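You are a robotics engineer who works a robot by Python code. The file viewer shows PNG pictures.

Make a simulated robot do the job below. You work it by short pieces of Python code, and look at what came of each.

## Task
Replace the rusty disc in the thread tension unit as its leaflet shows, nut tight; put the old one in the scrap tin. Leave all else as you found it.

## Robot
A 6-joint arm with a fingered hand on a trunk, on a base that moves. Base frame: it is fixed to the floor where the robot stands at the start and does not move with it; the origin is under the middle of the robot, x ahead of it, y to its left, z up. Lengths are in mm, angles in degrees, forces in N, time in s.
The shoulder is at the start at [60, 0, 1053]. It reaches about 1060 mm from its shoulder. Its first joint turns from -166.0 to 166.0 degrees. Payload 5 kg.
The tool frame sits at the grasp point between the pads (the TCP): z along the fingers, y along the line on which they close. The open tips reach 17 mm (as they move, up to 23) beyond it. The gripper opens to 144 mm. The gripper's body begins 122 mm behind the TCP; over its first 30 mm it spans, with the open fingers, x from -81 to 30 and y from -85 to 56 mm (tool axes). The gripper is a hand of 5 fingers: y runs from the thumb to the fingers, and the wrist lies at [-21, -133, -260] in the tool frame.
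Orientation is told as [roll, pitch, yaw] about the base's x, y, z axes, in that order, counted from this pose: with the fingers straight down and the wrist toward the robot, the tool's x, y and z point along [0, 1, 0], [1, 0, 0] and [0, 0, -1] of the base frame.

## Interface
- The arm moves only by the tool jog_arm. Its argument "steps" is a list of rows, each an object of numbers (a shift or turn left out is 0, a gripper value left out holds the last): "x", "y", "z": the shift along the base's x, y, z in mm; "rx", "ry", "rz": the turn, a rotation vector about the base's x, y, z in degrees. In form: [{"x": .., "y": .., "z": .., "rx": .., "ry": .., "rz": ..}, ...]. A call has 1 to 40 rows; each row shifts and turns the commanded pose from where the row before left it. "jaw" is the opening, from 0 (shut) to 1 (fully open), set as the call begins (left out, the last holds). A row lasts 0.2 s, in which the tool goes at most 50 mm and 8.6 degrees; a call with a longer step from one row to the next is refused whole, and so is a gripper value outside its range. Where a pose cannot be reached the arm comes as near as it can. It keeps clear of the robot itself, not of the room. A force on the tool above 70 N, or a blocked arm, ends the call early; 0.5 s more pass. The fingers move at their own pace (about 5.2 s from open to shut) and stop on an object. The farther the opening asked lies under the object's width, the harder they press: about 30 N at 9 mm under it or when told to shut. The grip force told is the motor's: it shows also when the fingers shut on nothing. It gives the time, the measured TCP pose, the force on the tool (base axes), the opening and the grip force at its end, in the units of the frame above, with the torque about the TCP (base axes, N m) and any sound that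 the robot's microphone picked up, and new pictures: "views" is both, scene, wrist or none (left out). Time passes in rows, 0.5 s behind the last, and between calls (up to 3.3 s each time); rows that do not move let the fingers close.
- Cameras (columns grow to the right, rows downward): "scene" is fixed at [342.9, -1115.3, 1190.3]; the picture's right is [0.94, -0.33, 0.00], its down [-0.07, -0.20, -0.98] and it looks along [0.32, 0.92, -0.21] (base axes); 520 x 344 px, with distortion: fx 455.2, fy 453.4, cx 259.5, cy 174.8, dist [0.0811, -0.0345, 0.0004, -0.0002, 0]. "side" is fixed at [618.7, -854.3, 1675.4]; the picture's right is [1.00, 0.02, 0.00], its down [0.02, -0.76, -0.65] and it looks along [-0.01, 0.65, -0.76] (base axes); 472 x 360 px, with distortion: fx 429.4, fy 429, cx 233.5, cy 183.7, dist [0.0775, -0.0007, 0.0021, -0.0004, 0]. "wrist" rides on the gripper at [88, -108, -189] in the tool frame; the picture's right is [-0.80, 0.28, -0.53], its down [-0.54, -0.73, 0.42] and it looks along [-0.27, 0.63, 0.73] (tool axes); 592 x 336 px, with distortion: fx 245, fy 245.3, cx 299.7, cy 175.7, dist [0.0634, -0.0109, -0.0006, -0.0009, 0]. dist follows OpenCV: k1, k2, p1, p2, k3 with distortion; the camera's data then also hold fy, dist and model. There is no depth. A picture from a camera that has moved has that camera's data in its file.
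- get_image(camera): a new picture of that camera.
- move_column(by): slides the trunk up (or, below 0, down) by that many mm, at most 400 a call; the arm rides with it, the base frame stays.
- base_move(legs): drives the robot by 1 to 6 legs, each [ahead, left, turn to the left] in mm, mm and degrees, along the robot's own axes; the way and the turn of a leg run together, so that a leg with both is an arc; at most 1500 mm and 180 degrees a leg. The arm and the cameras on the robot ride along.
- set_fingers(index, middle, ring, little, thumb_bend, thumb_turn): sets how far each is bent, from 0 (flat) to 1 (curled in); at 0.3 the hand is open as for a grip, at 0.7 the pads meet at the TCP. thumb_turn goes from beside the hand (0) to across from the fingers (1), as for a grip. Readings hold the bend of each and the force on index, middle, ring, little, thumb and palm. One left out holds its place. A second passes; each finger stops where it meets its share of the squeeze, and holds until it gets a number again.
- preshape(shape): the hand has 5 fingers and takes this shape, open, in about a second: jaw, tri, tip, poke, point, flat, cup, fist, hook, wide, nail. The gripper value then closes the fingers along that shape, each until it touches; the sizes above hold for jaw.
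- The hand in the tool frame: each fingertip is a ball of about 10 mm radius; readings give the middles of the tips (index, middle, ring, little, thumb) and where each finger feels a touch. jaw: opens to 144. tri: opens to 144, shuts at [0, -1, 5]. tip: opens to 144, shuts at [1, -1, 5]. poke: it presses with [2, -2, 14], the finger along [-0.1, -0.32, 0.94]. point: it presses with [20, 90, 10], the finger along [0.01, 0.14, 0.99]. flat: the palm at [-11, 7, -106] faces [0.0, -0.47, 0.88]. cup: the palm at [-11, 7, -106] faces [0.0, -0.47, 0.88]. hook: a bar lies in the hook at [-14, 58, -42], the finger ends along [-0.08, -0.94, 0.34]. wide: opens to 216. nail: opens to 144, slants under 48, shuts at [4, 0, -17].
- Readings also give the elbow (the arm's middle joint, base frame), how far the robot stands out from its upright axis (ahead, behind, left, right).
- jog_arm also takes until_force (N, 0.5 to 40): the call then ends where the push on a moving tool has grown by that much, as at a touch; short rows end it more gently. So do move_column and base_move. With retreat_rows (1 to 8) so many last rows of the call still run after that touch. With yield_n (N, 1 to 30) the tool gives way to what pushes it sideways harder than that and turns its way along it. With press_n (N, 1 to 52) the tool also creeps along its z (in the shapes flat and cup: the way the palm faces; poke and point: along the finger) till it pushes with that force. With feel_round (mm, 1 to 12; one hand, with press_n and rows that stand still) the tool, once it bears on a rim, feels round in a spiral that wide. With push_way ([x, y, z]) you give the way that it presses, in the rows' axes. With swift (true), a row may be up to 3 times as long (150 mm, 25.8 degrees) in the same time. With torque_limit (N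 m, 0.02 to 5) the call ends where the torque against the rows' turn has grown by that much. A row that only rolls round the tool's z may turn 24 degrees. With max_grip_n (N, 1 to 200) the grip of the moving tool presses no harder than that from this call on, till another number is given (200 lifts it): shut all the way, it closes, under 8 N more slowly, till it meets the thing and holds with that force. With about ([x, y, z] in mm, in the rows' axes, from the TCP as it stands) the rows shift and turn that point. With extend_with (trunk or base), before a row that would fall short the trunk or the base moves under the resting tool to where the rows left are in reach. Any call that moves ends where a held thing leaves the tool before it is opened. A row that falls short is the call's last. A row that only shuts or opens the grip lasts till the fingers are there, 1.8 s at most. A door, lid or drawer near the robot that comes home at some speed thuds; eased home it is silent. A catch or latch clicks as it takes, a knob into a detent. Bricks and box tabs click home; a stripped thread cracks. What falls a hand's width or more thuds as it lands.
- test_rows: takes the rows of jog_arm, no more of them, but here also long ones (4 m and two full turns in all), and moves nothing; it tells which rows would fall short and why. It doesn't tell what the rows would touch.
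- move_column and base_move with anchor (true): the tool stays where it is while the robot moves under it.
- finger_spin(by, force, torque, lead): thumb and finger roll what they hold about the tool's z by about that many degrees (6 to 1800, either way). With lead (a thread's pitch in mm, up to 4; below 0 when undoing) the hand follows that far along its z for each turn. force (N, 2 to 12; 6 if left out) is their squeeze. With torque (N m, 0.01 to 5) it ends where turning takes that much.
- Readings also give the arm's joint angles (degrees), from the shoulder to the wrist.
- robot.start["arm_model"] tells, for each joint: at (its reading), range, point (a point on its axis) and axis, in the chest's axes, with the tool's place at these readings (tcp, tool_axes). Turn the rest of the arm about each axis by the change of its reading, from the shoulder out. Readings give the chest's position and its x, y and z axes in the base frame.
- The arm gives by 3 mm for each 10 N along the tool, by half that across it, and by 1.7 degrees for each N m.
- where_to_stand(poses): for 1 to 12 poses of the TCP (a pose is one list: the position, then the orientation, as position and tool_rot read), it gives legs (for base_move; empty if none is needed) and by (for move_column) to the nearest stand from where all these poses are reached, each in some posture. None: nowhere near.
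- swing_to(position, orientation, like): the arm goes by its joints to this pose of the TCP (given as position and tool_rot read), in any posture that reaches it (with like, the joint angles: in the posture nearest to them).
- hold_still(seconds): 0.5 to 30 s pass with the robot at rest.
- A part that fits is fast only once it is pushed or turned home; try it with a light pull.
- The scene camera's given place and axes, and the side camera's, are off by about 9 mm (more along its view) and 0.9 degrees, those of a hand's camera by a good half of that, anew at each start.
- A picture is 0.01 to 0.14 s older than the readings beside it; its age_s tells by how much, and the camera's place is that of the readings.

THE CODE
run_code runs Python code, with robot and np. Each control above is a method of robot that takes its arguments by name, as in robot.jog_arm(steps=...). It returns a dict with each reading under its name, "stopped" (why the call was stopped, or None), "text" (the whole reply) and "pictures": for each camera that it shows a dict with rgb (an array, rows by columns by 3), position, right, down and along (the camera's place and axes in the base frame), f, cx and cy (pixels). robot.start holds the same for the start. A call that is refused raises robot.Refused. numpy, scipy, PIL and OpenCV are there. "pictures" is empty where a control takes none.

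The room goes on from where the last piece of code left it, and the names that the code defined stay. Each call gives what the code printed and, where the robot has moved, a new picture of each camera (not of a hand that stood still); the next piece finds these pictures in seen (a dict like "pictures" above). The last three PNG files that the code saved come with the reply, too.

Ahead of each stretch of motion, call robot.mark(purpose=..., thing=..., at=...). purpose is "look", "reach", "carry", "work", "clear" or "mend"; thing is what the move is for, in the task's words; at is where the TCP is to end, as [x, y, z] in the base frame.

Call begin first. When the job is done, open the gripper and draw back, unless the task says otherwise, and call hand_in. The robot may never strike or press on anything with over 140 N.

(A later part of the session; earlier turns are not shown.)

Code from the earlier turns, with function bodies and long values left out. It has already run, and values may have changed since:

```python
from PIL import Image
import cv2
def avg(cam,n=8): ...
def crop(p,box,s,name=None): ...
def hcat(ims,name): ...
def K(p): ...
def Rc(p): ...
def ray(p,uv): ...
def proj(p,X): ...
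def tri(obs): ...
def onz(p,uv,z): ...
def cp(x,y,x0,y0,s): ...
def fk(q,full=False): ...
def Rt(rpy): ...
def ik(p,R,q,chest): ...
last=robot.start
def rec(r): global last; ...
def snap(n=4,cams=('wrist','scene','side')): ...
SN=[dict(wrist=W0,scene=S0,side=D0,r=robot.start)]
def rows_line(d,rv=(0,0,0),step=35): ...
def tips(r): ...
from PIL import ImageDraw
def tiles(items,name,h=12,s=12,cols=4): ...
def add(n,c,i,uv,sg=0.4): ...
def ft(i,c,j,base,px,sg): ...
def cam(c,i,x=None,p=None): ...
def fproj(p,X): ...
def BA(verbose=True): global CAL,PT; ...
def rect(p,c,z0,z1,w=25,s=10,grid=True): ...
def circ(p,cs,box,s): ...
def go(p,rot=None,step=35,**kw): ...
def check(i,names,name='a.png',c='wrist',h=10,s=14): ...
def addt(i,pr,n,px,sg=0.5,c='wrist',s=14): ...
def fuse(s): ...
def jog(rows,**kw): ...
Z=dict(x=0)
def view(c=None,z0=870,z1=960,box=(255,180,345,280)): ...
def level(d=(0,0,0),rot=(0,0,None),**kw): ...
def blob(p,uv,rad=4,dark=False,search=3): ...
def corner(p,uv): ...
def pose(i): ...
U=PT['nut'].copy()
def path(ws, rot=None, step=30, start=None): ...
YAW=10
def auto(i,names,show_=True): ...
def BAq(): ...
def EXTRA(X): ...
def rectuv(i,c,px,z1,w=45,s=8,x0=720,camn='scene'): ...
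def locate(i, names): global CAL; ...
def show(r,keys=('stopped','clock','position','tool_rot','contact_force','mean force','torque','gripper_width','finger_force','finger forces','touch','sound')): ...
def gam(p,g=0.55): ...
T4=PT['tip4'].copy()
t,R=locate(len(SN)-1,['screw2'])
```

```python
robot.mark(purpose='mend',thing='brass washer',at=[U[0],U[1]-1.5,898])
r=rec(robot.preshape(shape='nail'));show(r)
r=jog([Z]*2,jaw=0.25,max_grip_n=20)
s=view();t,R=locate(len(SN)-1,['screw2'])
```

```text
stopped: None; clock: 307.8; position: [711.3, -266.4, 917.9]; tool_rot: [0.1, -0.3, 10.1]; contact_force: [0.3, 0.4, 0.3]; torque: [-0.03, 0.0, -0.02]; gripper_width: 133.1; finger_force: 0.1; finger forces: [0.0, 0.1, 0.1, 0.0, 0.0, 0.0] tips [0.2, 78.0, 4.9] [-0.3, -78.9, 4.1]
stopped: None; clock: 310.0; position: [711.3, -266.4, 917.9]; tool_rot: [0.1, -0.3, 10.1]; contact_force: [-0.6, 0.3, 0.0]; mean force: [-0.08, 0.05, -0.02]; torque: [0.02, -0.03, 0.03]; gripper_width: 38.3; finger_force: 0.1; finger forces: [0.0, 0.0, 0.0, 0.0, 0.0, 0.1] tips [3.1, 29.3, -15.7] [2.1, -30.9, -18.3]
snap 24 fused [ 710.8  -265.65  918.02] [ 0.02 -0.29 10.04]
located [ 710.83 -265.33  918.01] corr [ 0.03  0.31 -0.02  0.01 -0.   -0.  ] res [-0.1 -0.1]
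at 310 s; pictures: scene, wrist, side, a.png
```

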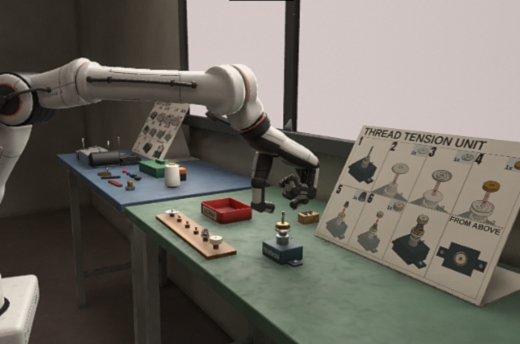

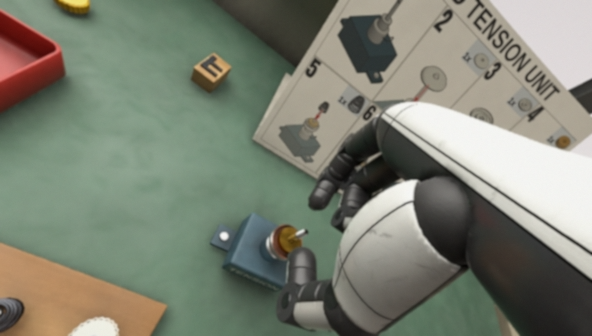

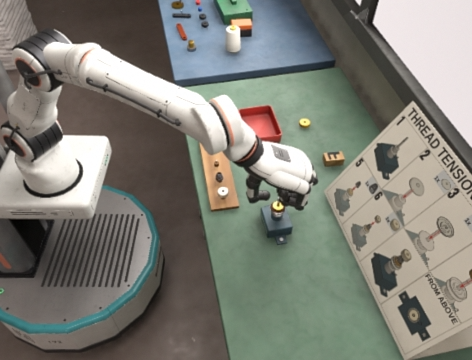

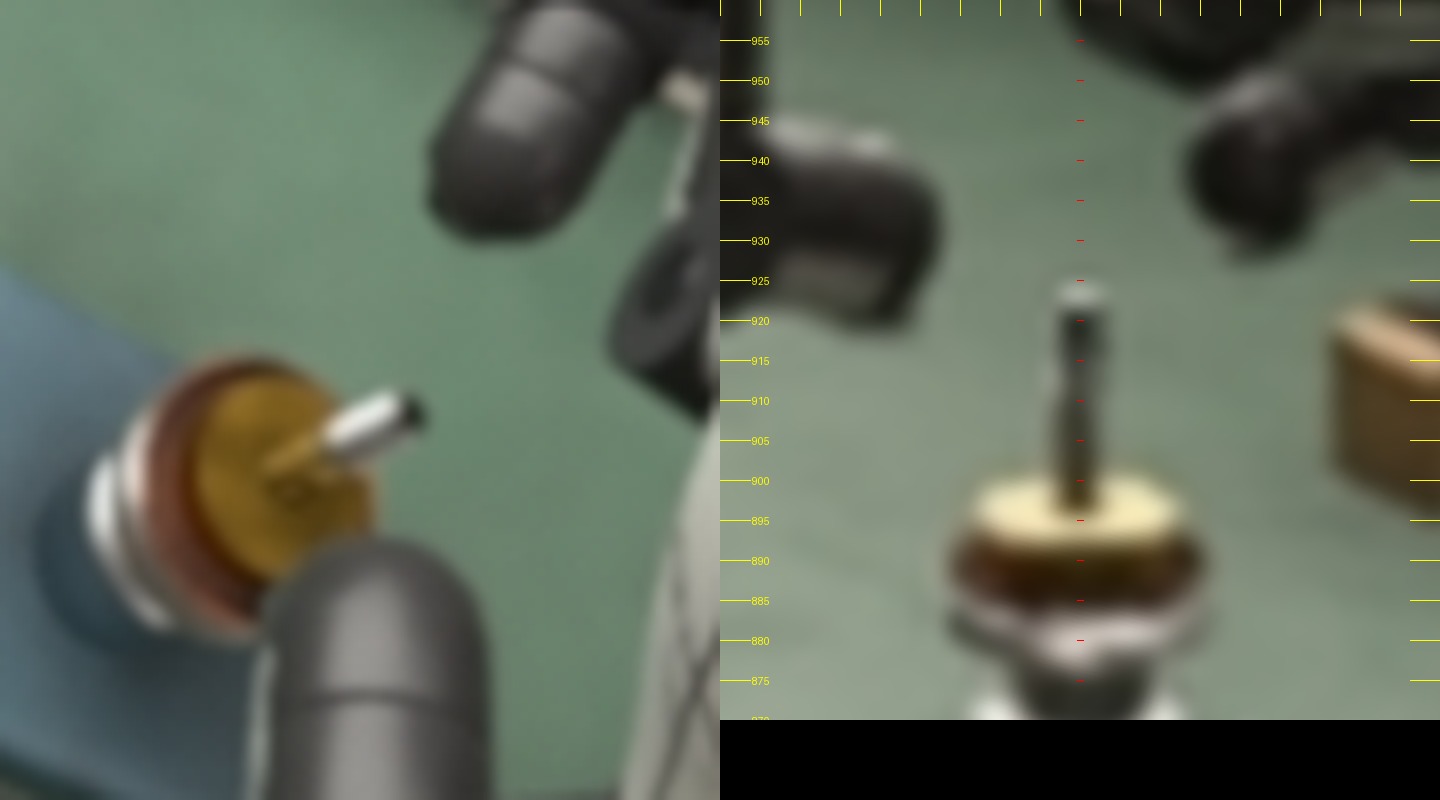

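```python
def plane(i,c,x0=2.6,y=(-50,50),z=(-40,10),s=12,g=0.6):
    p=gam(cam(c,i),g);t,R=pose(i)
    a=(np.arange(int((y[1]-y[0])*s))+.5)/s+y[0];b=(np.arange(int((z[1]-z[0])*s))+.5)/s+z[0]
    A,B=np.meshgrid(a,b);X=t+np.c_[0*A.ravel()+x0,A.ravel(),B.ravel()]@R.T
    uv=fproj(p,X).reshape(*A.shape,2).astype(np.float32)
    im=Image.fromarray(cv2.remap(p['rgb'],uv[...,0],uv[...,1],cv2.INTER_LANCZOS4));d=ImageDraw.Draw(im)
    for yy in range(y[0],y[1],5):
        for zz in range(z[0],z[1],5):
            u,v=(yy-y[0])*s,(zz-z[0])*s;d.ellipse([u-1,v-1,u+1,v+1],fill='yellow')
            if zz==z[0]: d.text((u,2),str(yy),fill='yellow')
            if yy==y[0]: d.text((2,v),str(zz),fill='yellow')
    for j in (0,4):
        f=SN[i]['r']['fingertips'][j];u,v=(f[1]-y[0])*s,(f[2]-z[0])*s;d.ellipse([u-3,v-3,u+3,v+3],fill='red')
    return im
plane(24,'scene').save('a.png');plane(24,'side').save('b.png')
crop(gam(cam('wrist',24)),(268,165,358,335),6,'c.png')
```

```text
at 310 s; pictures: a.png, b.png, c.png
```

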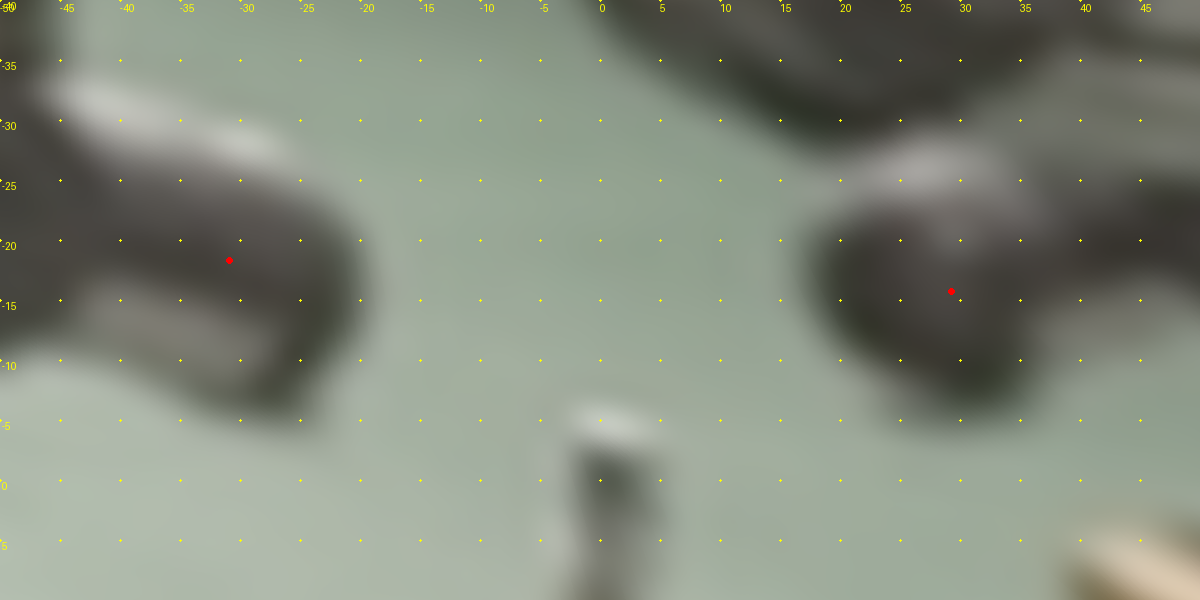

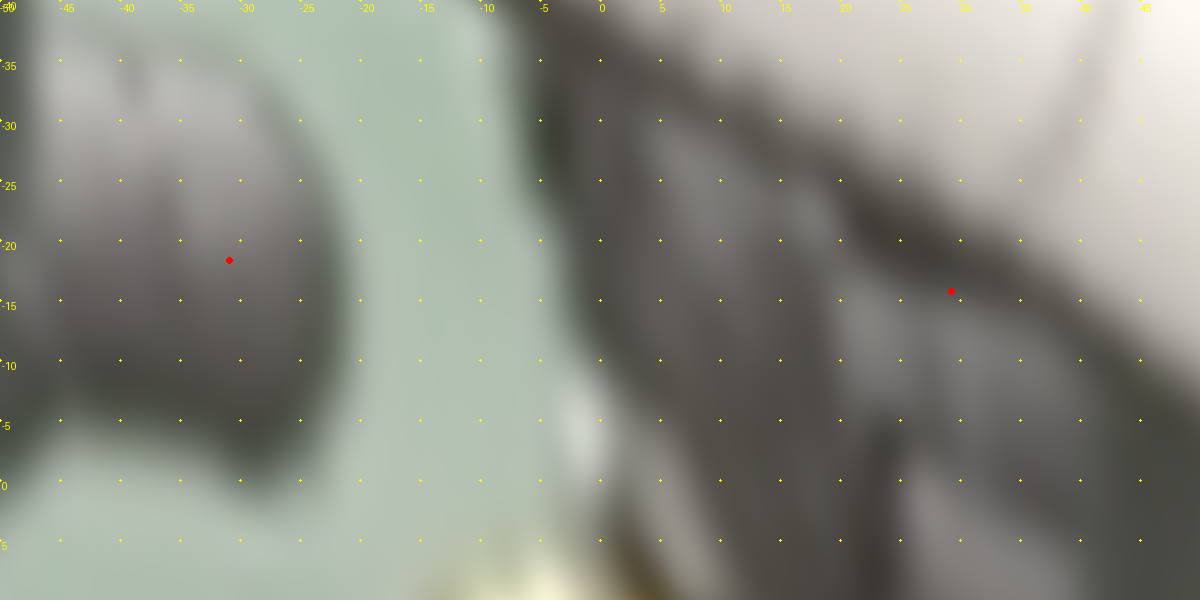

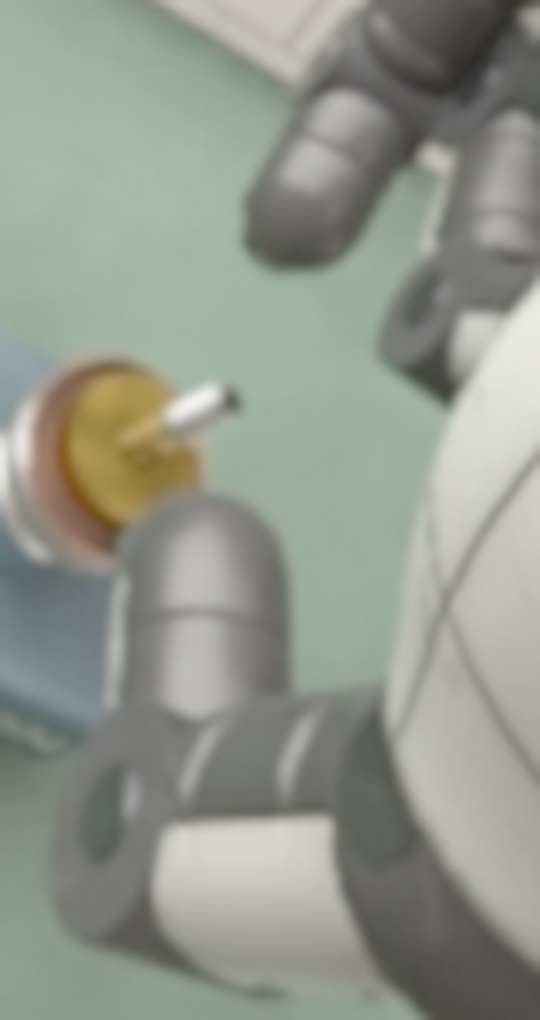

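```python
print(last['fingertips'])
tg=np.array([U[0],U[1],894.5])-R@np.array([3.2,-0.6,-5.7]);print(tg)
robot.mark(purpose='mend',thing='brass washer',at=list(tg))
d=tg-t
r=jog([dict(x=d[0],y=d[1],z=d[2]/8)]+[dict(z=d[2]/8)]*7,jaw=0.19,until_force=4)
s=view(box=(270,170,360,270));t,R=locate(len(SN)-1,['screw2'])
plane(len(SN)-1,'scene',x0=3).save('b.png')
```

```text
[[3.1, 29.3, -15.7], [-11.4, -4.4, -66.7], [-35.0, -10.0, -79.1], [-52.0, -11.9, -87.8], [2.1, -30.9, -18.3]]
[ 711.59 -267.79  888.8 ]
stopped: None; clock: 312.1; position: [711.6, -269.2, 887.4]; tool_rot: [0.0, -0.4, 10.1]; contact_force: [0.2, -0.1, -0.4]; torque: [-0.02, -0.02, 0.03]; gripper_width: 26.5; finger_force: 0.1; finger forces: [0.0, 0.1, 0.1, 0.1, 0.0, 0.1] tips [4.6, 24.0, -14.6] [3.1, -25.8, -17.5]
snap 25 fused [ 711.23 -267.92  887.55] [-0.   -0.37 10.05]
located [ 711.31 -267.71  887.57] corr [ 0.08  0.21  0.02  0.   -0.   -0.  ] res [-0.  -0.1]
at 312 s; pictures: scene, wrist, side, a.png, b.png
```

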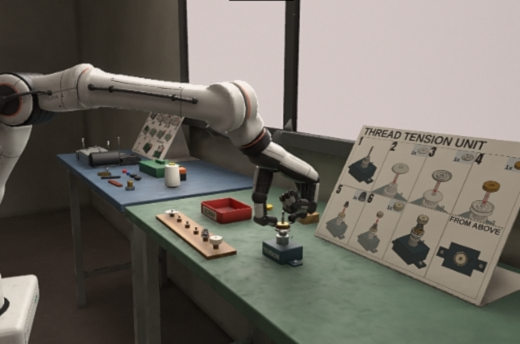

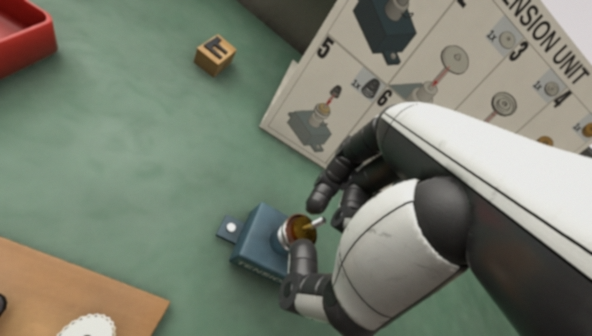

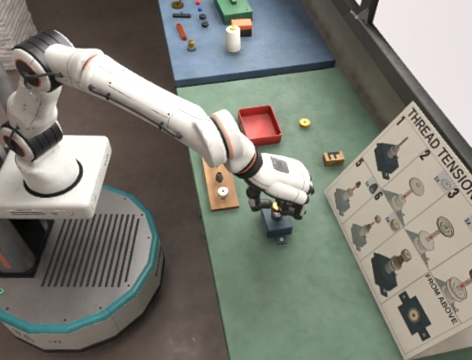

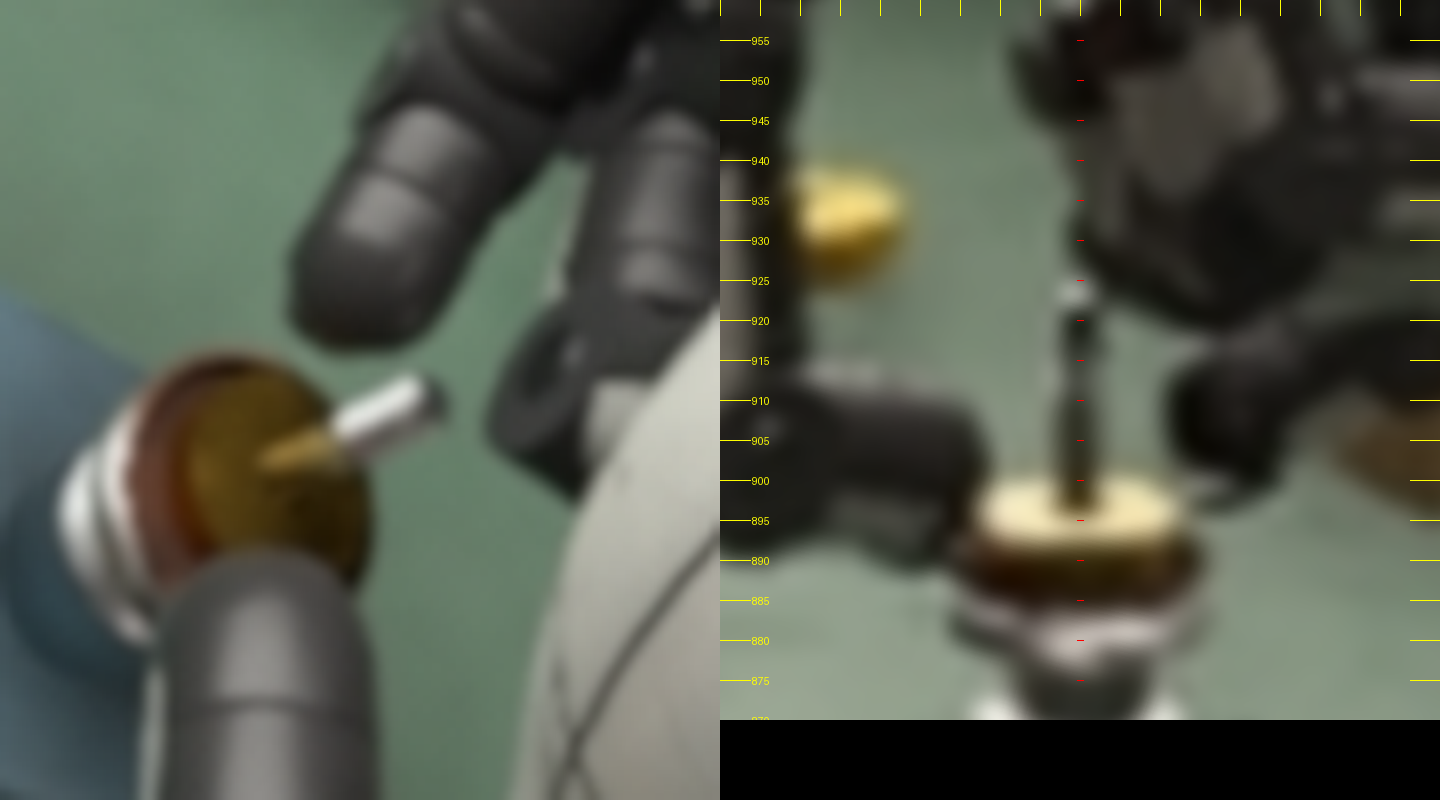

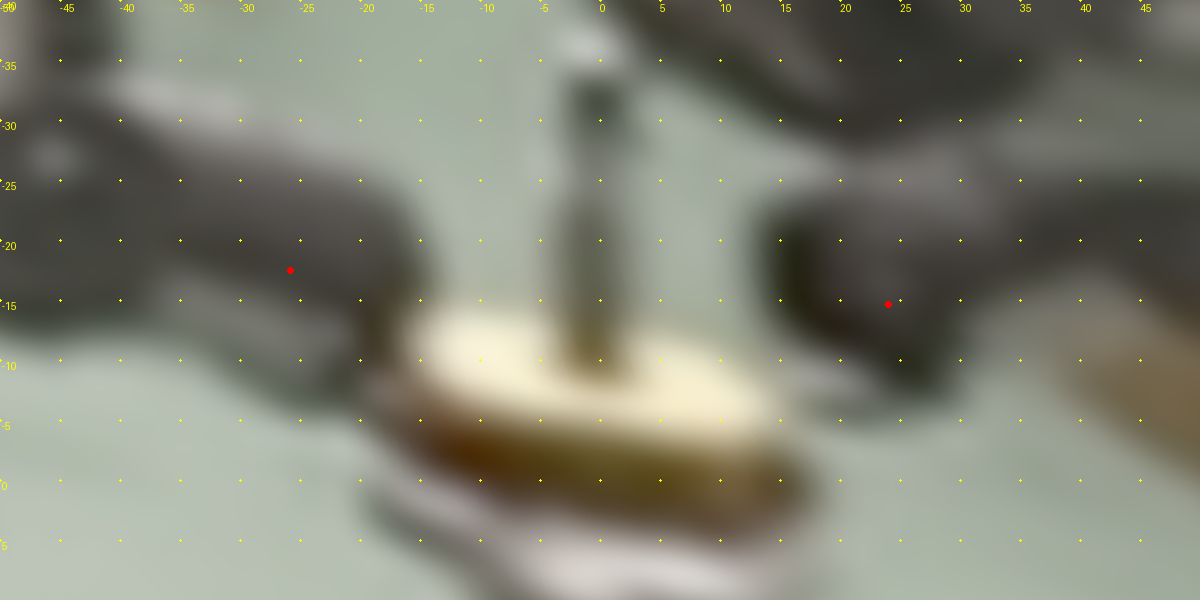

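```python
r=jog([dict(x=0.2,y=-0.5)]+[Z]*5,jaw=0,max_grip_n=5)
s=view(box=(270,170,360,270));t,R=locate(len(SN)-1,['screw2'])
plane(len(SN)-1,'scene',x0=3.5).save('b.png')
```

```text
stopped: None; clock: 314.0; position: [712.1, -267.9, 887.1]; tool_rot: [0.0, -0.4, 10.0]; contact_force: [0.4, 1.0, 0.0]; mean force: [1.15, 0.44, 0.07]; torque: [0.01, 0.0, -0.03]; gripper_width: 13.2; finger_force: 5.5; finger forces: [5.4, 0.0, 0.0, 0.0, 4.4, 0.1]; touch: [[-1.0, 10.5, -7.4], None, None, None, [-2.2, -11.7, -7.3]] tips [4.5, 17.0, -14.0] [2.4, -20.1, -17.1]
snap 26 fused [ 711.58 -268.62  887.54] [-0.05 -0.34 10.01]
located [ 711.94 -268.17  887.66] corr [ 0.36  0.44  0.12  0.01 -0.01 -0.01] res [-0.1 -0.3]
at 314 s; pictures: scene, wrist, side, a.png, b.png
```

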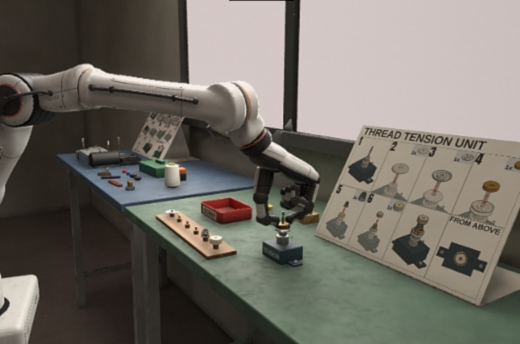

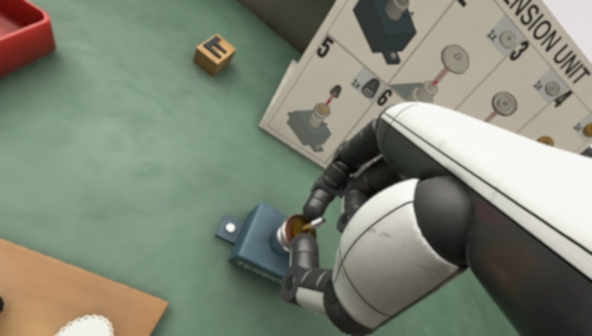

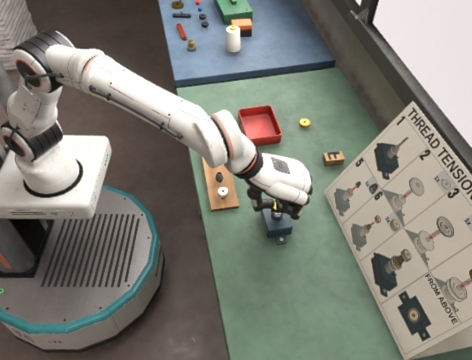

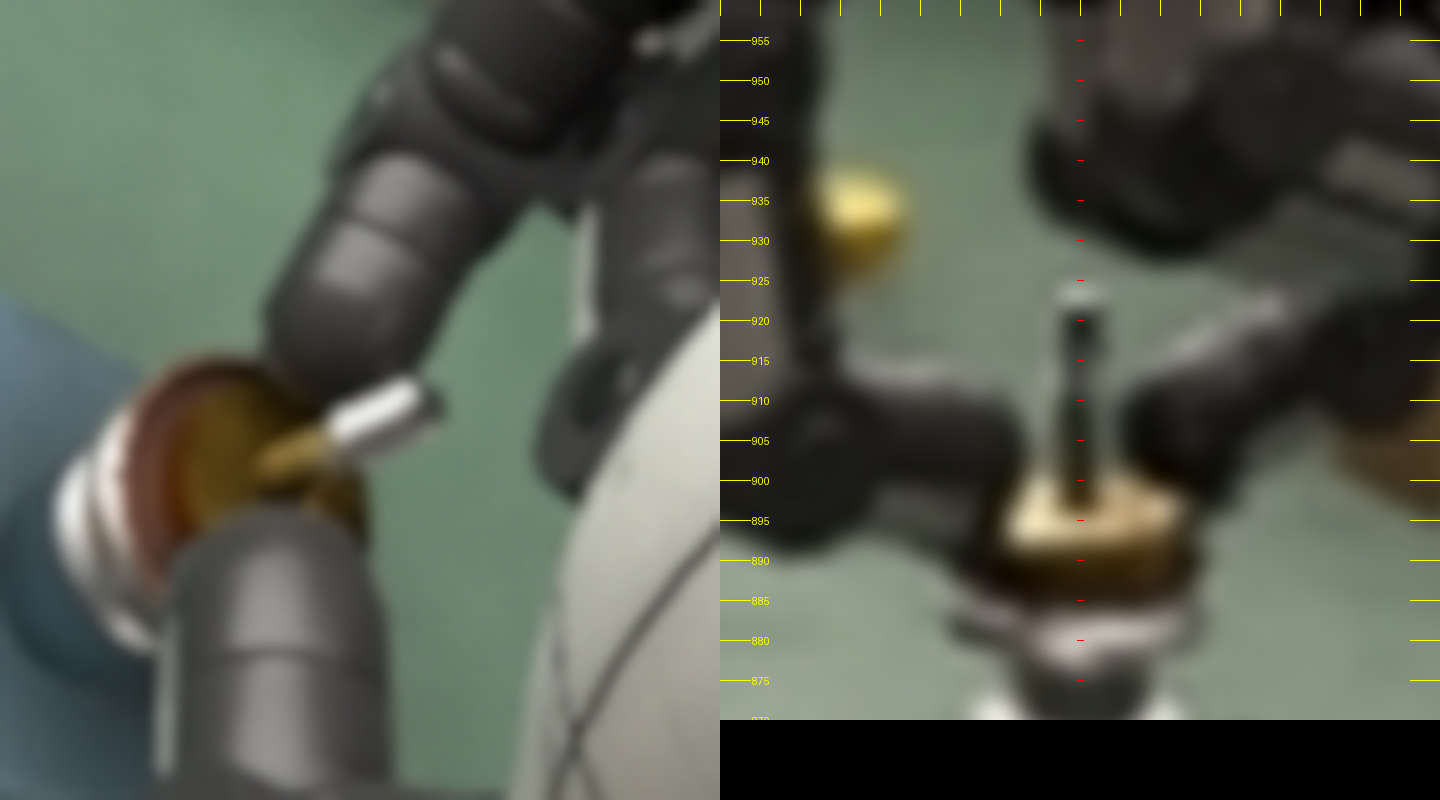

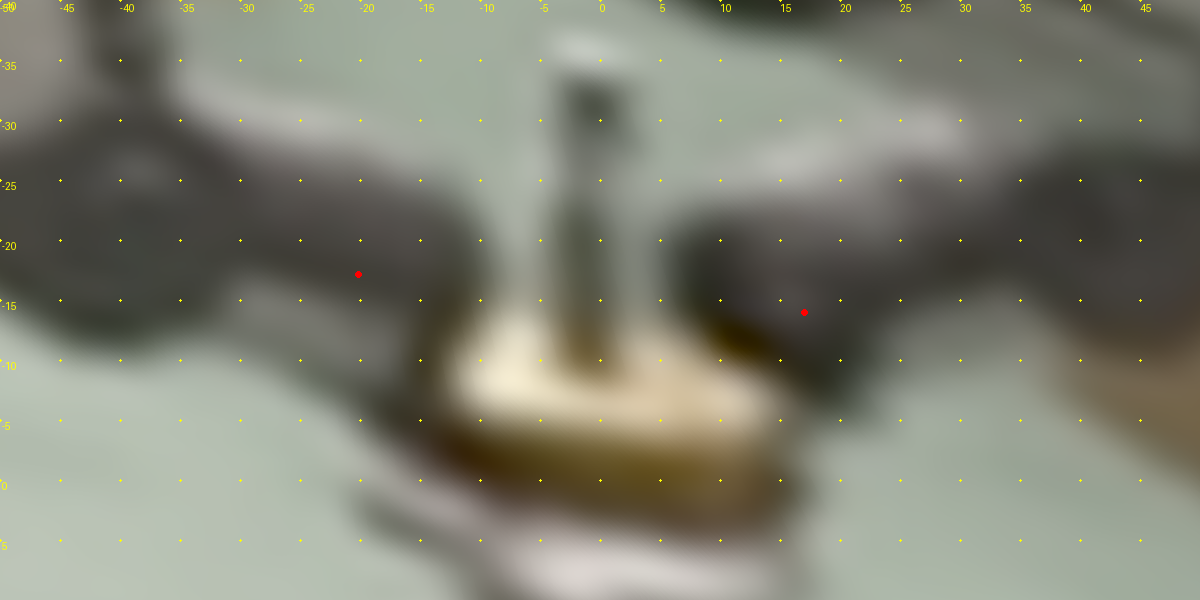

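```python
WSH_TCP=t.copy()
robot.mark(purpose='carry',thing='brass washer',at=[T4[0]+1.3,T4[1]-3.4,838])
r=jog([dict(z=1.5)]*2+[dict(z=3.5)]*4)
s=view(box=(270,170,360,270));t,R=locate(len(SN)-1,['screw2'])
```

```text
stopped: None; clock: 315.6; position: [712.4, -268.7, 905.9]; tool_rot: [0.0, -0.4, 10.0]; contact_force: [0.9, 0.6, -0.8]; torque: [-0.02, 0.05, -0.01]; gripper_width: 13.0; finger_force: 5.2; finger forces: [5.0, 0.0, 0.0, 0.1, 4.7, 0.2]; touch: [[-1.3, 9.8, -6.5], None, None, None, [-1.4, -11.8, -7.4]] tips [3.5, 16.5, -15.0] [3.1, -21.2, -17.9]
snap 27 fused [ 712.26 -268.34  905.46] [-0.03 -0.38 10.  ]
located [ 712.11 -268.07  905.38] corr [-0.16  0.27 -0.08  0.01  0.    0.  ] res [-0.1 -0. ]
at 316 s; pictures: scene, wrist, side, a.png
```

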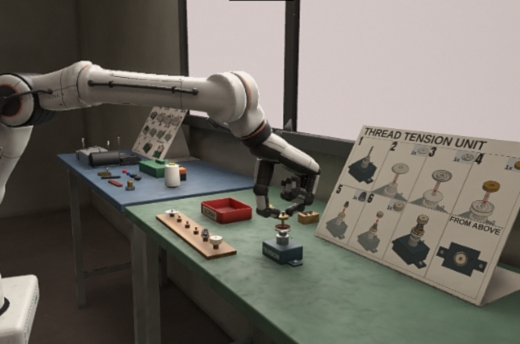

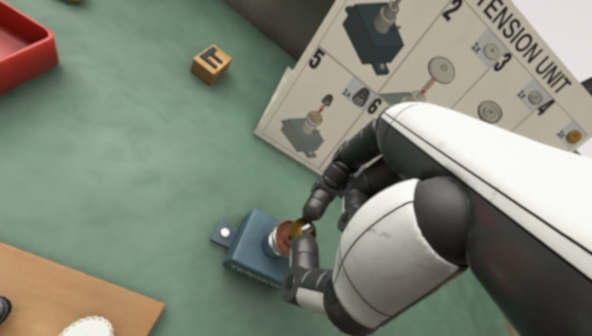

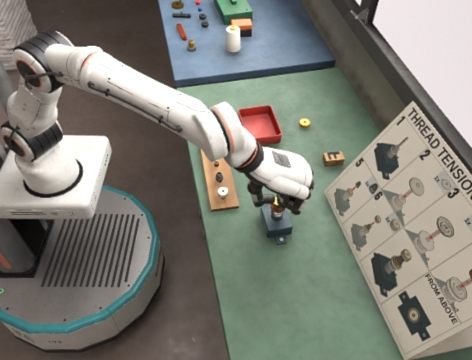

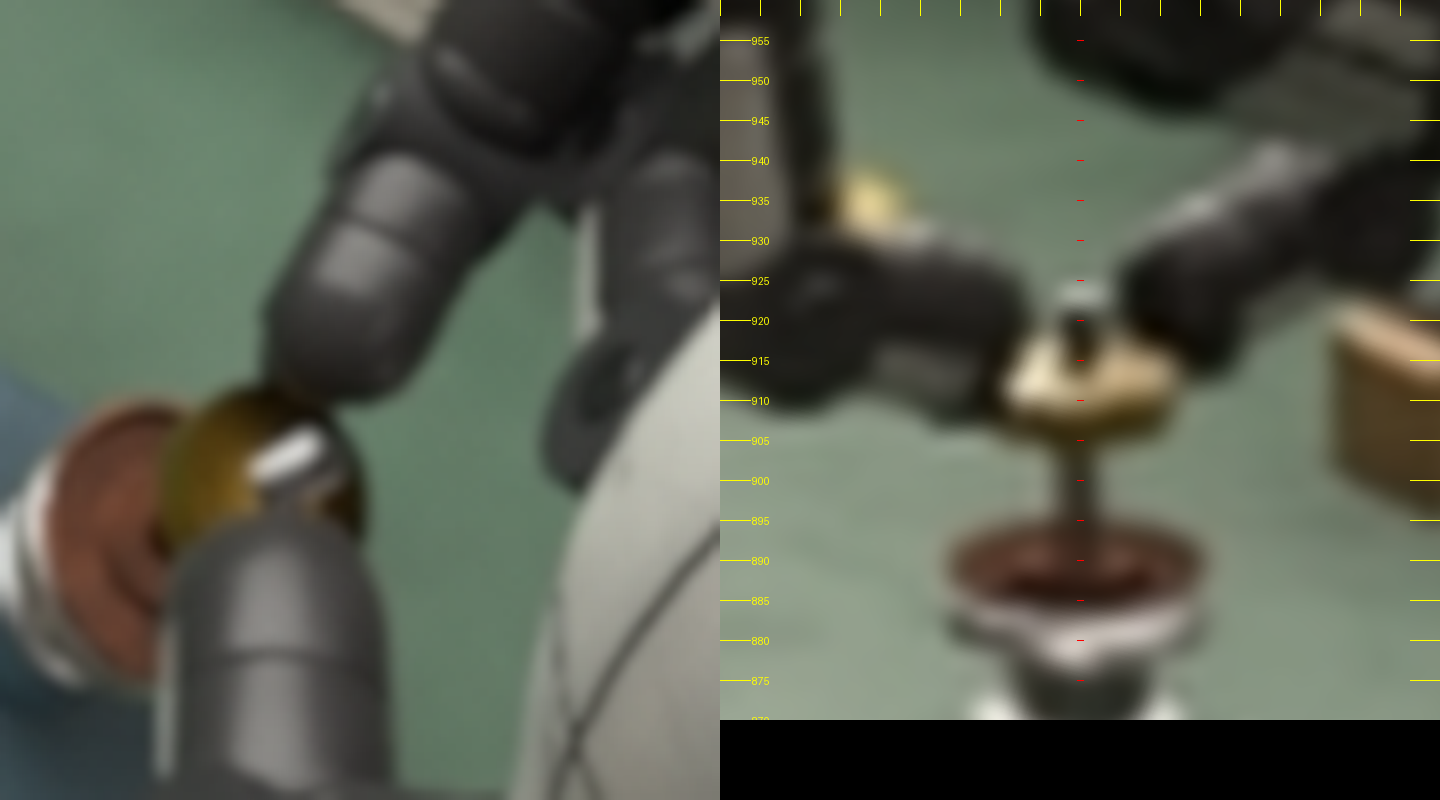

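```python
r=jog([dict(x=-0.3,z=3)]+[dict(z=3.5)]*5)
s=view(box=(270,170,360,270));t,R=locate(len(SN)-1,['screw2'])
```

```text
stopped: None; clock: 317.0; position: [713.2, -268.5, 925.8]; tool_rot: [0.0, -0.3, 9.9]; contact_force: [-0.6, -0.4, 0.4]; torque: [0.0, -0.03, 0.04]; gripper_width: 13.0; finger_force: 5.5; finger forces: [4.8, 0.1, 0.1, 0.1, 4.9, 0.0]; touch: [[-0.9, 10.0, -6.7], None, None, None, [-2.2, -12.4, -7.1]] tips [3.5, 16.5, -15.0] [3.1, -21.2, -17.9]
snap 28 fused [ 711.8  -268.44  925.56] [-0.03 -0.37  9.97]
located [ 711.83 -268.35  925.57] corr [ 0.03  0.09  0.01  0.   -0.   -0.  ] res [-0. -0.]
at 317 s; pictures: scene, wrist, side, a.png
```

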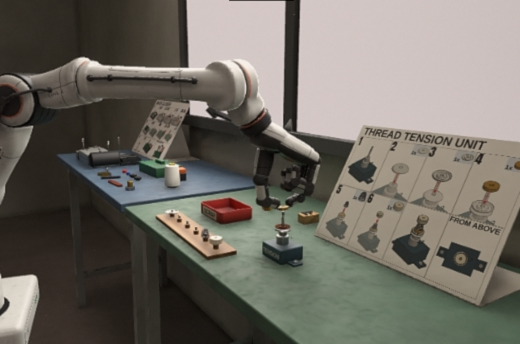

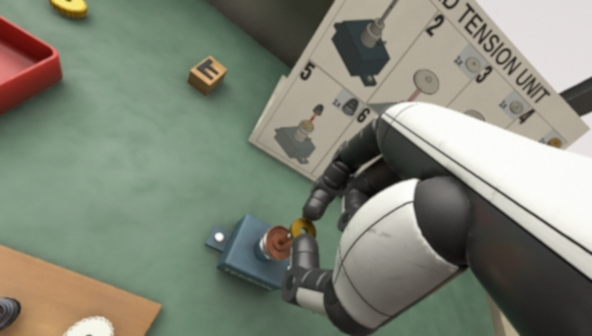

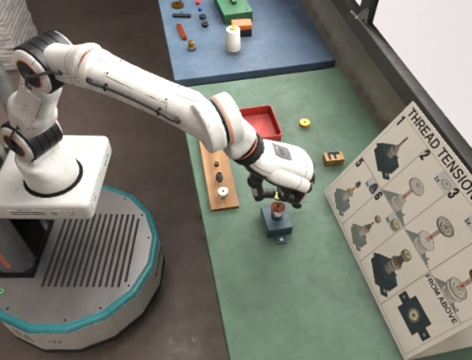

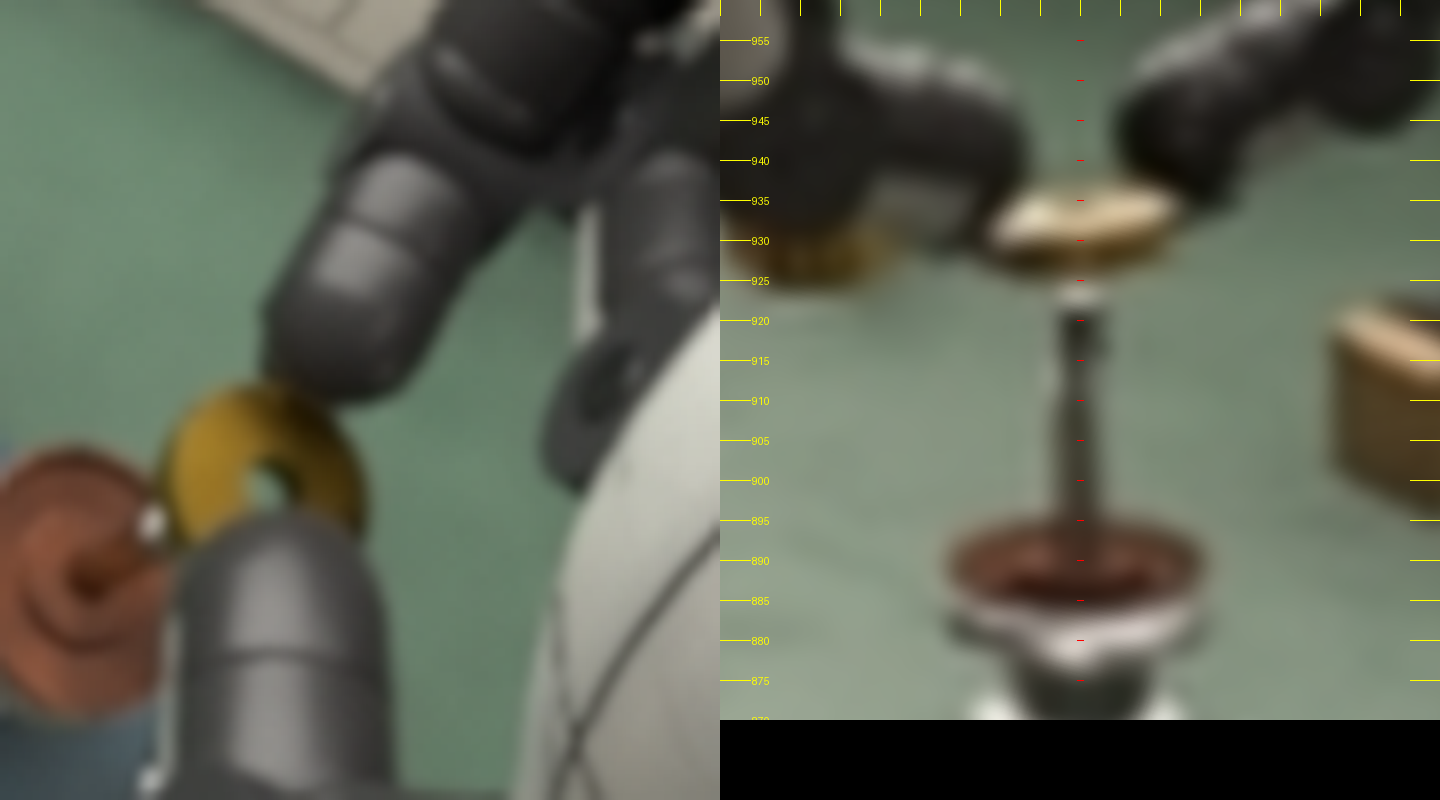

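```python
def circ3(p,cs,box,s,g=0.7):
    im=crop(gam(p,g),box,s);d=ImageDraw.Draw(im);th=np.linspace(0,2*np.pi,48)
    for (c,n,r) in cs:
        n=np.array(n,float);n/=np.linalg.norm(n);a=np.cross(n,[1,0,0]);a/=np.linalg.norm(a);b=np.cross(n,a)
        uv=(fproj(p,np.array(c)+r*(np.outer(np.cos(th),a)+np.outer(np.sin(th),b)))+.5-box[:2])*s
        for q in uv: d.ellipse([q[0]-1,q[1]-1,q[0]+1,q[1]+1],fill='red')
    return im
def over(i,cs,name='a.png',h=20):
    ims=[]
    for c,hh in (('wrist',h),('scene',h//2),('side',h//2)):
        p=cam(c,i);u=fproj(p,cs[0][0])[0].round().astype(int);ims.append(circ3(p,cs,(u[0]-hh,u[1]-hh,u[0]+hh,u[1]+hh),240//hh))
    hcat(ims,name)
r=rec(robot.hold_still(seconds=0.5));show(r)
s=view(box=(270,170,360,270));t,R=locate(len(SN)-1,['screw2'])
a=np.radians(10);n=R@np.array([np.sin(a),0,-np.cos(a)]);c=t+R@np.array([4.0,-1.0,-7.6])
over(len(SN)-1,[(c,n,12),(c-4*n,n,12),(c,n,3.2)],'b.png')
```

```text
stopped: None; clock: 317.5; position: [713.2, -268.6, 925.4]; tool_rot: [0.0, -0.3, 10.0]; contact_force: [-0.1, 0.1, 0.6]; mean force: [0.13, -0.13, -0.62]; torque: [0.01, -0.01, 0.01]; gripper_width: 13.0; finger_force: 4.8; finger forces: [5.0, 0.1, 0.0, 0.0, 5.0, 0.0]; touch: [[-1.4, 8.3, -6.3], None, None, None, [-2.3, -11.9, -6.4]] tips [3.5, 16.5, -15.0] [3.1, -21.2, -17.9]
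snap 29 fused [ 711.97 -268.47  925.55] [-0.   -0.36 10.01]
located [ 711.79 -268.37  925.48] corr [-0.18  0.1  -0.07  0.    0.01  0.  ] res [-0.1  0. ]
at 318 s; pictures: scene, wrist, side, a.png, b.png
```

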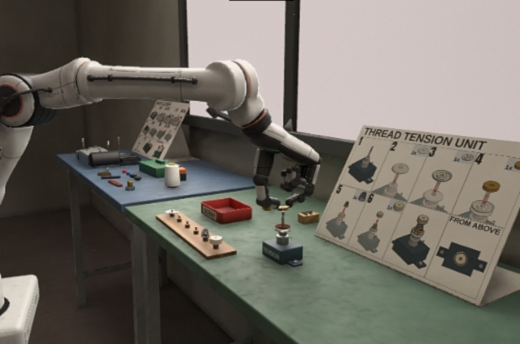

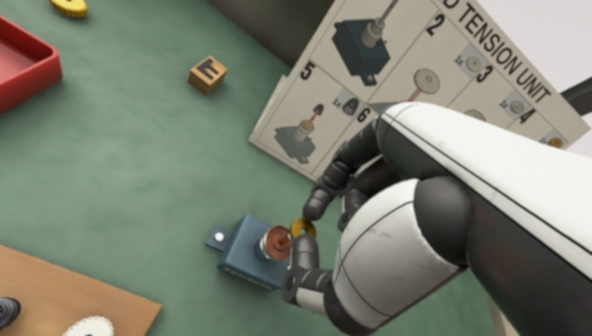

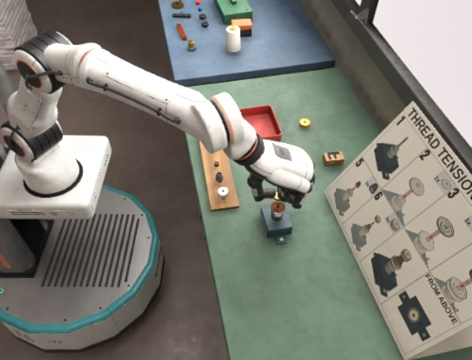

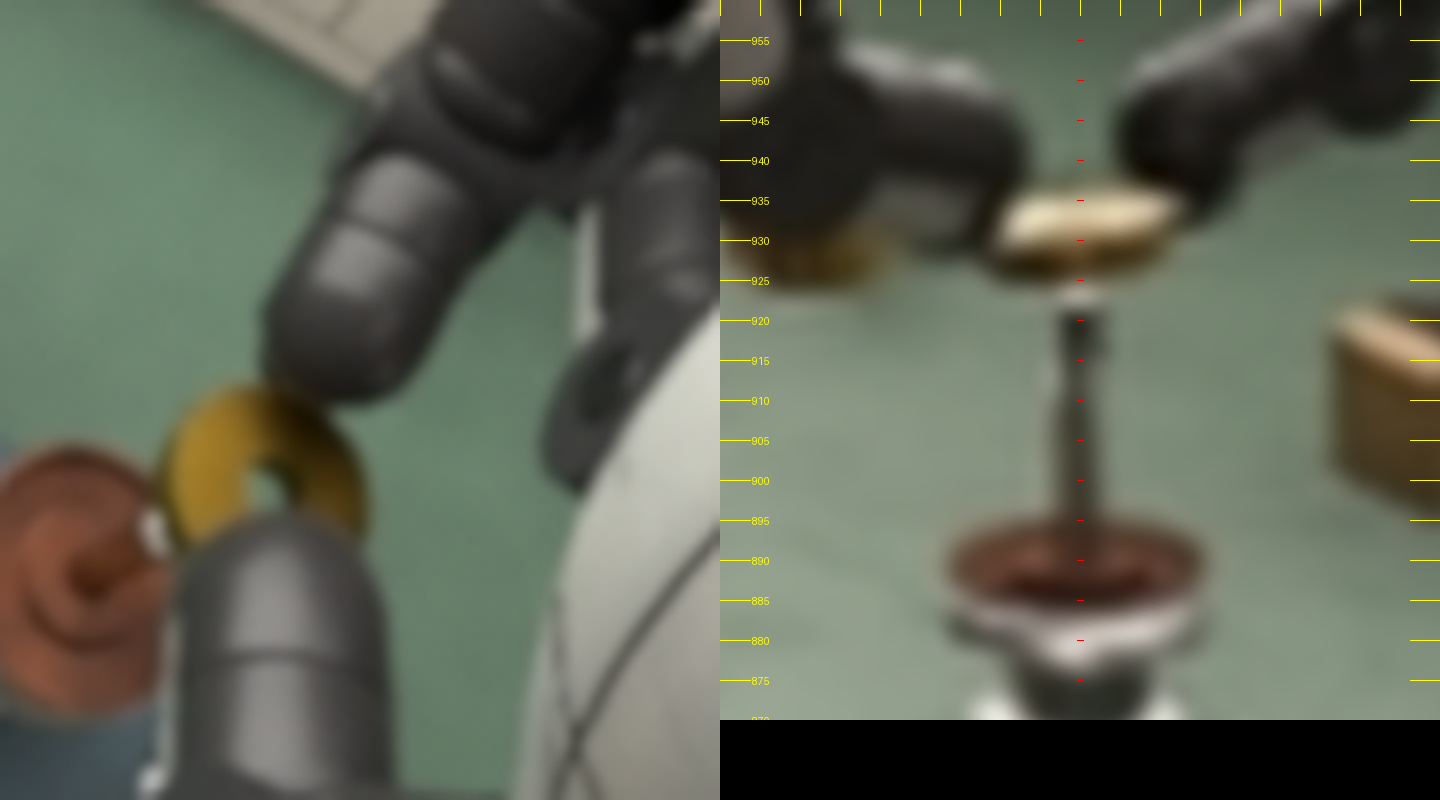

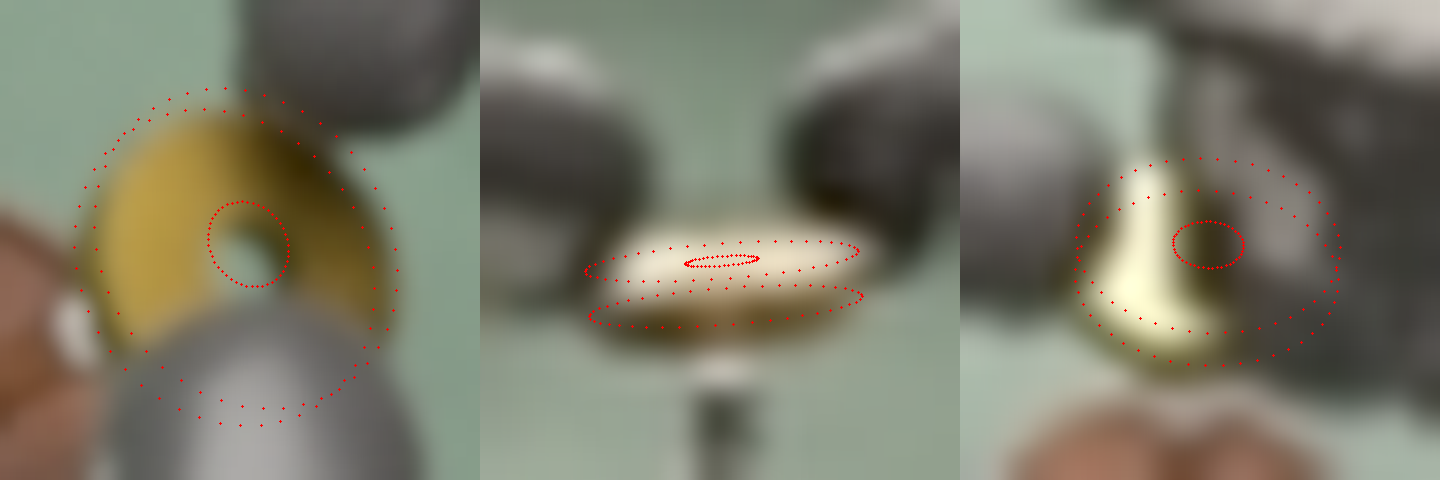

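```python
WH=np.array([3.3,-1.6,-7.5]);rot=[5,0,YAW]
tgt=np.array([T4[0],T4[1],862])-Rt(rot)@WH+[0.8,0,0];print(tgt)
r=jog(path([t+[-20,22,6],tgt+[14,-12,28],tgt],rot=rot,step=[12,26,12]))
s=view(T4,815,905,box=(270,170,360,270));t,R=locate(len(SN)-1,['tip2','tip3'])
a=np.radians(6);n=R@np.array([np.sin(a),0,-np.cos(a)]);c=t+R@WH;print(c-T4,n)
over(len(SN)-1,[(c,n,12),(c-4*n,n,12),(c,n,3.2),([T4[0],T4[1],840],[0,0,1],6),([T4[0],T4[1],849],[0,0,1],2)],'b.png',h=24)
```

```text
[564.12 -88.   854.24]
stopped: None; clock: 321.4; position: [563.1, -88.6, 854.1]; tool_rot: [5.0, -0.2, 9.9]; contact_force: [-0.9, 0.5, -0.5]; torque: [0.01, 0.02, 0.03]; gripper_width: 12.9; finger_force: 4.9; finger forces: [5.1, 0.0, 0.1, 0.0, 5.2, 0.1]; touch: [[-0.7, 8.5, -5.8], None, None, None, [-2.5, -13.8, -5.7]] tips [4.2, 14.4, -14.8] [3.0, -22.4, -16.3]
snap 30 fused [563.23 -88.36 854.56] [ 4.98 -0.19  9.79]
located [563.46 -88.06 854.67] corr [ 0.23  0.3   0.11  0.   -0.   -0.  ] res [-0.   0.  -0.  -0.2]
[ 0.13 -0.05 13.81] [-0.01  0.02  1.  ]
at 321 s; pictures: scene, wrist, side, a.png, b.png
```

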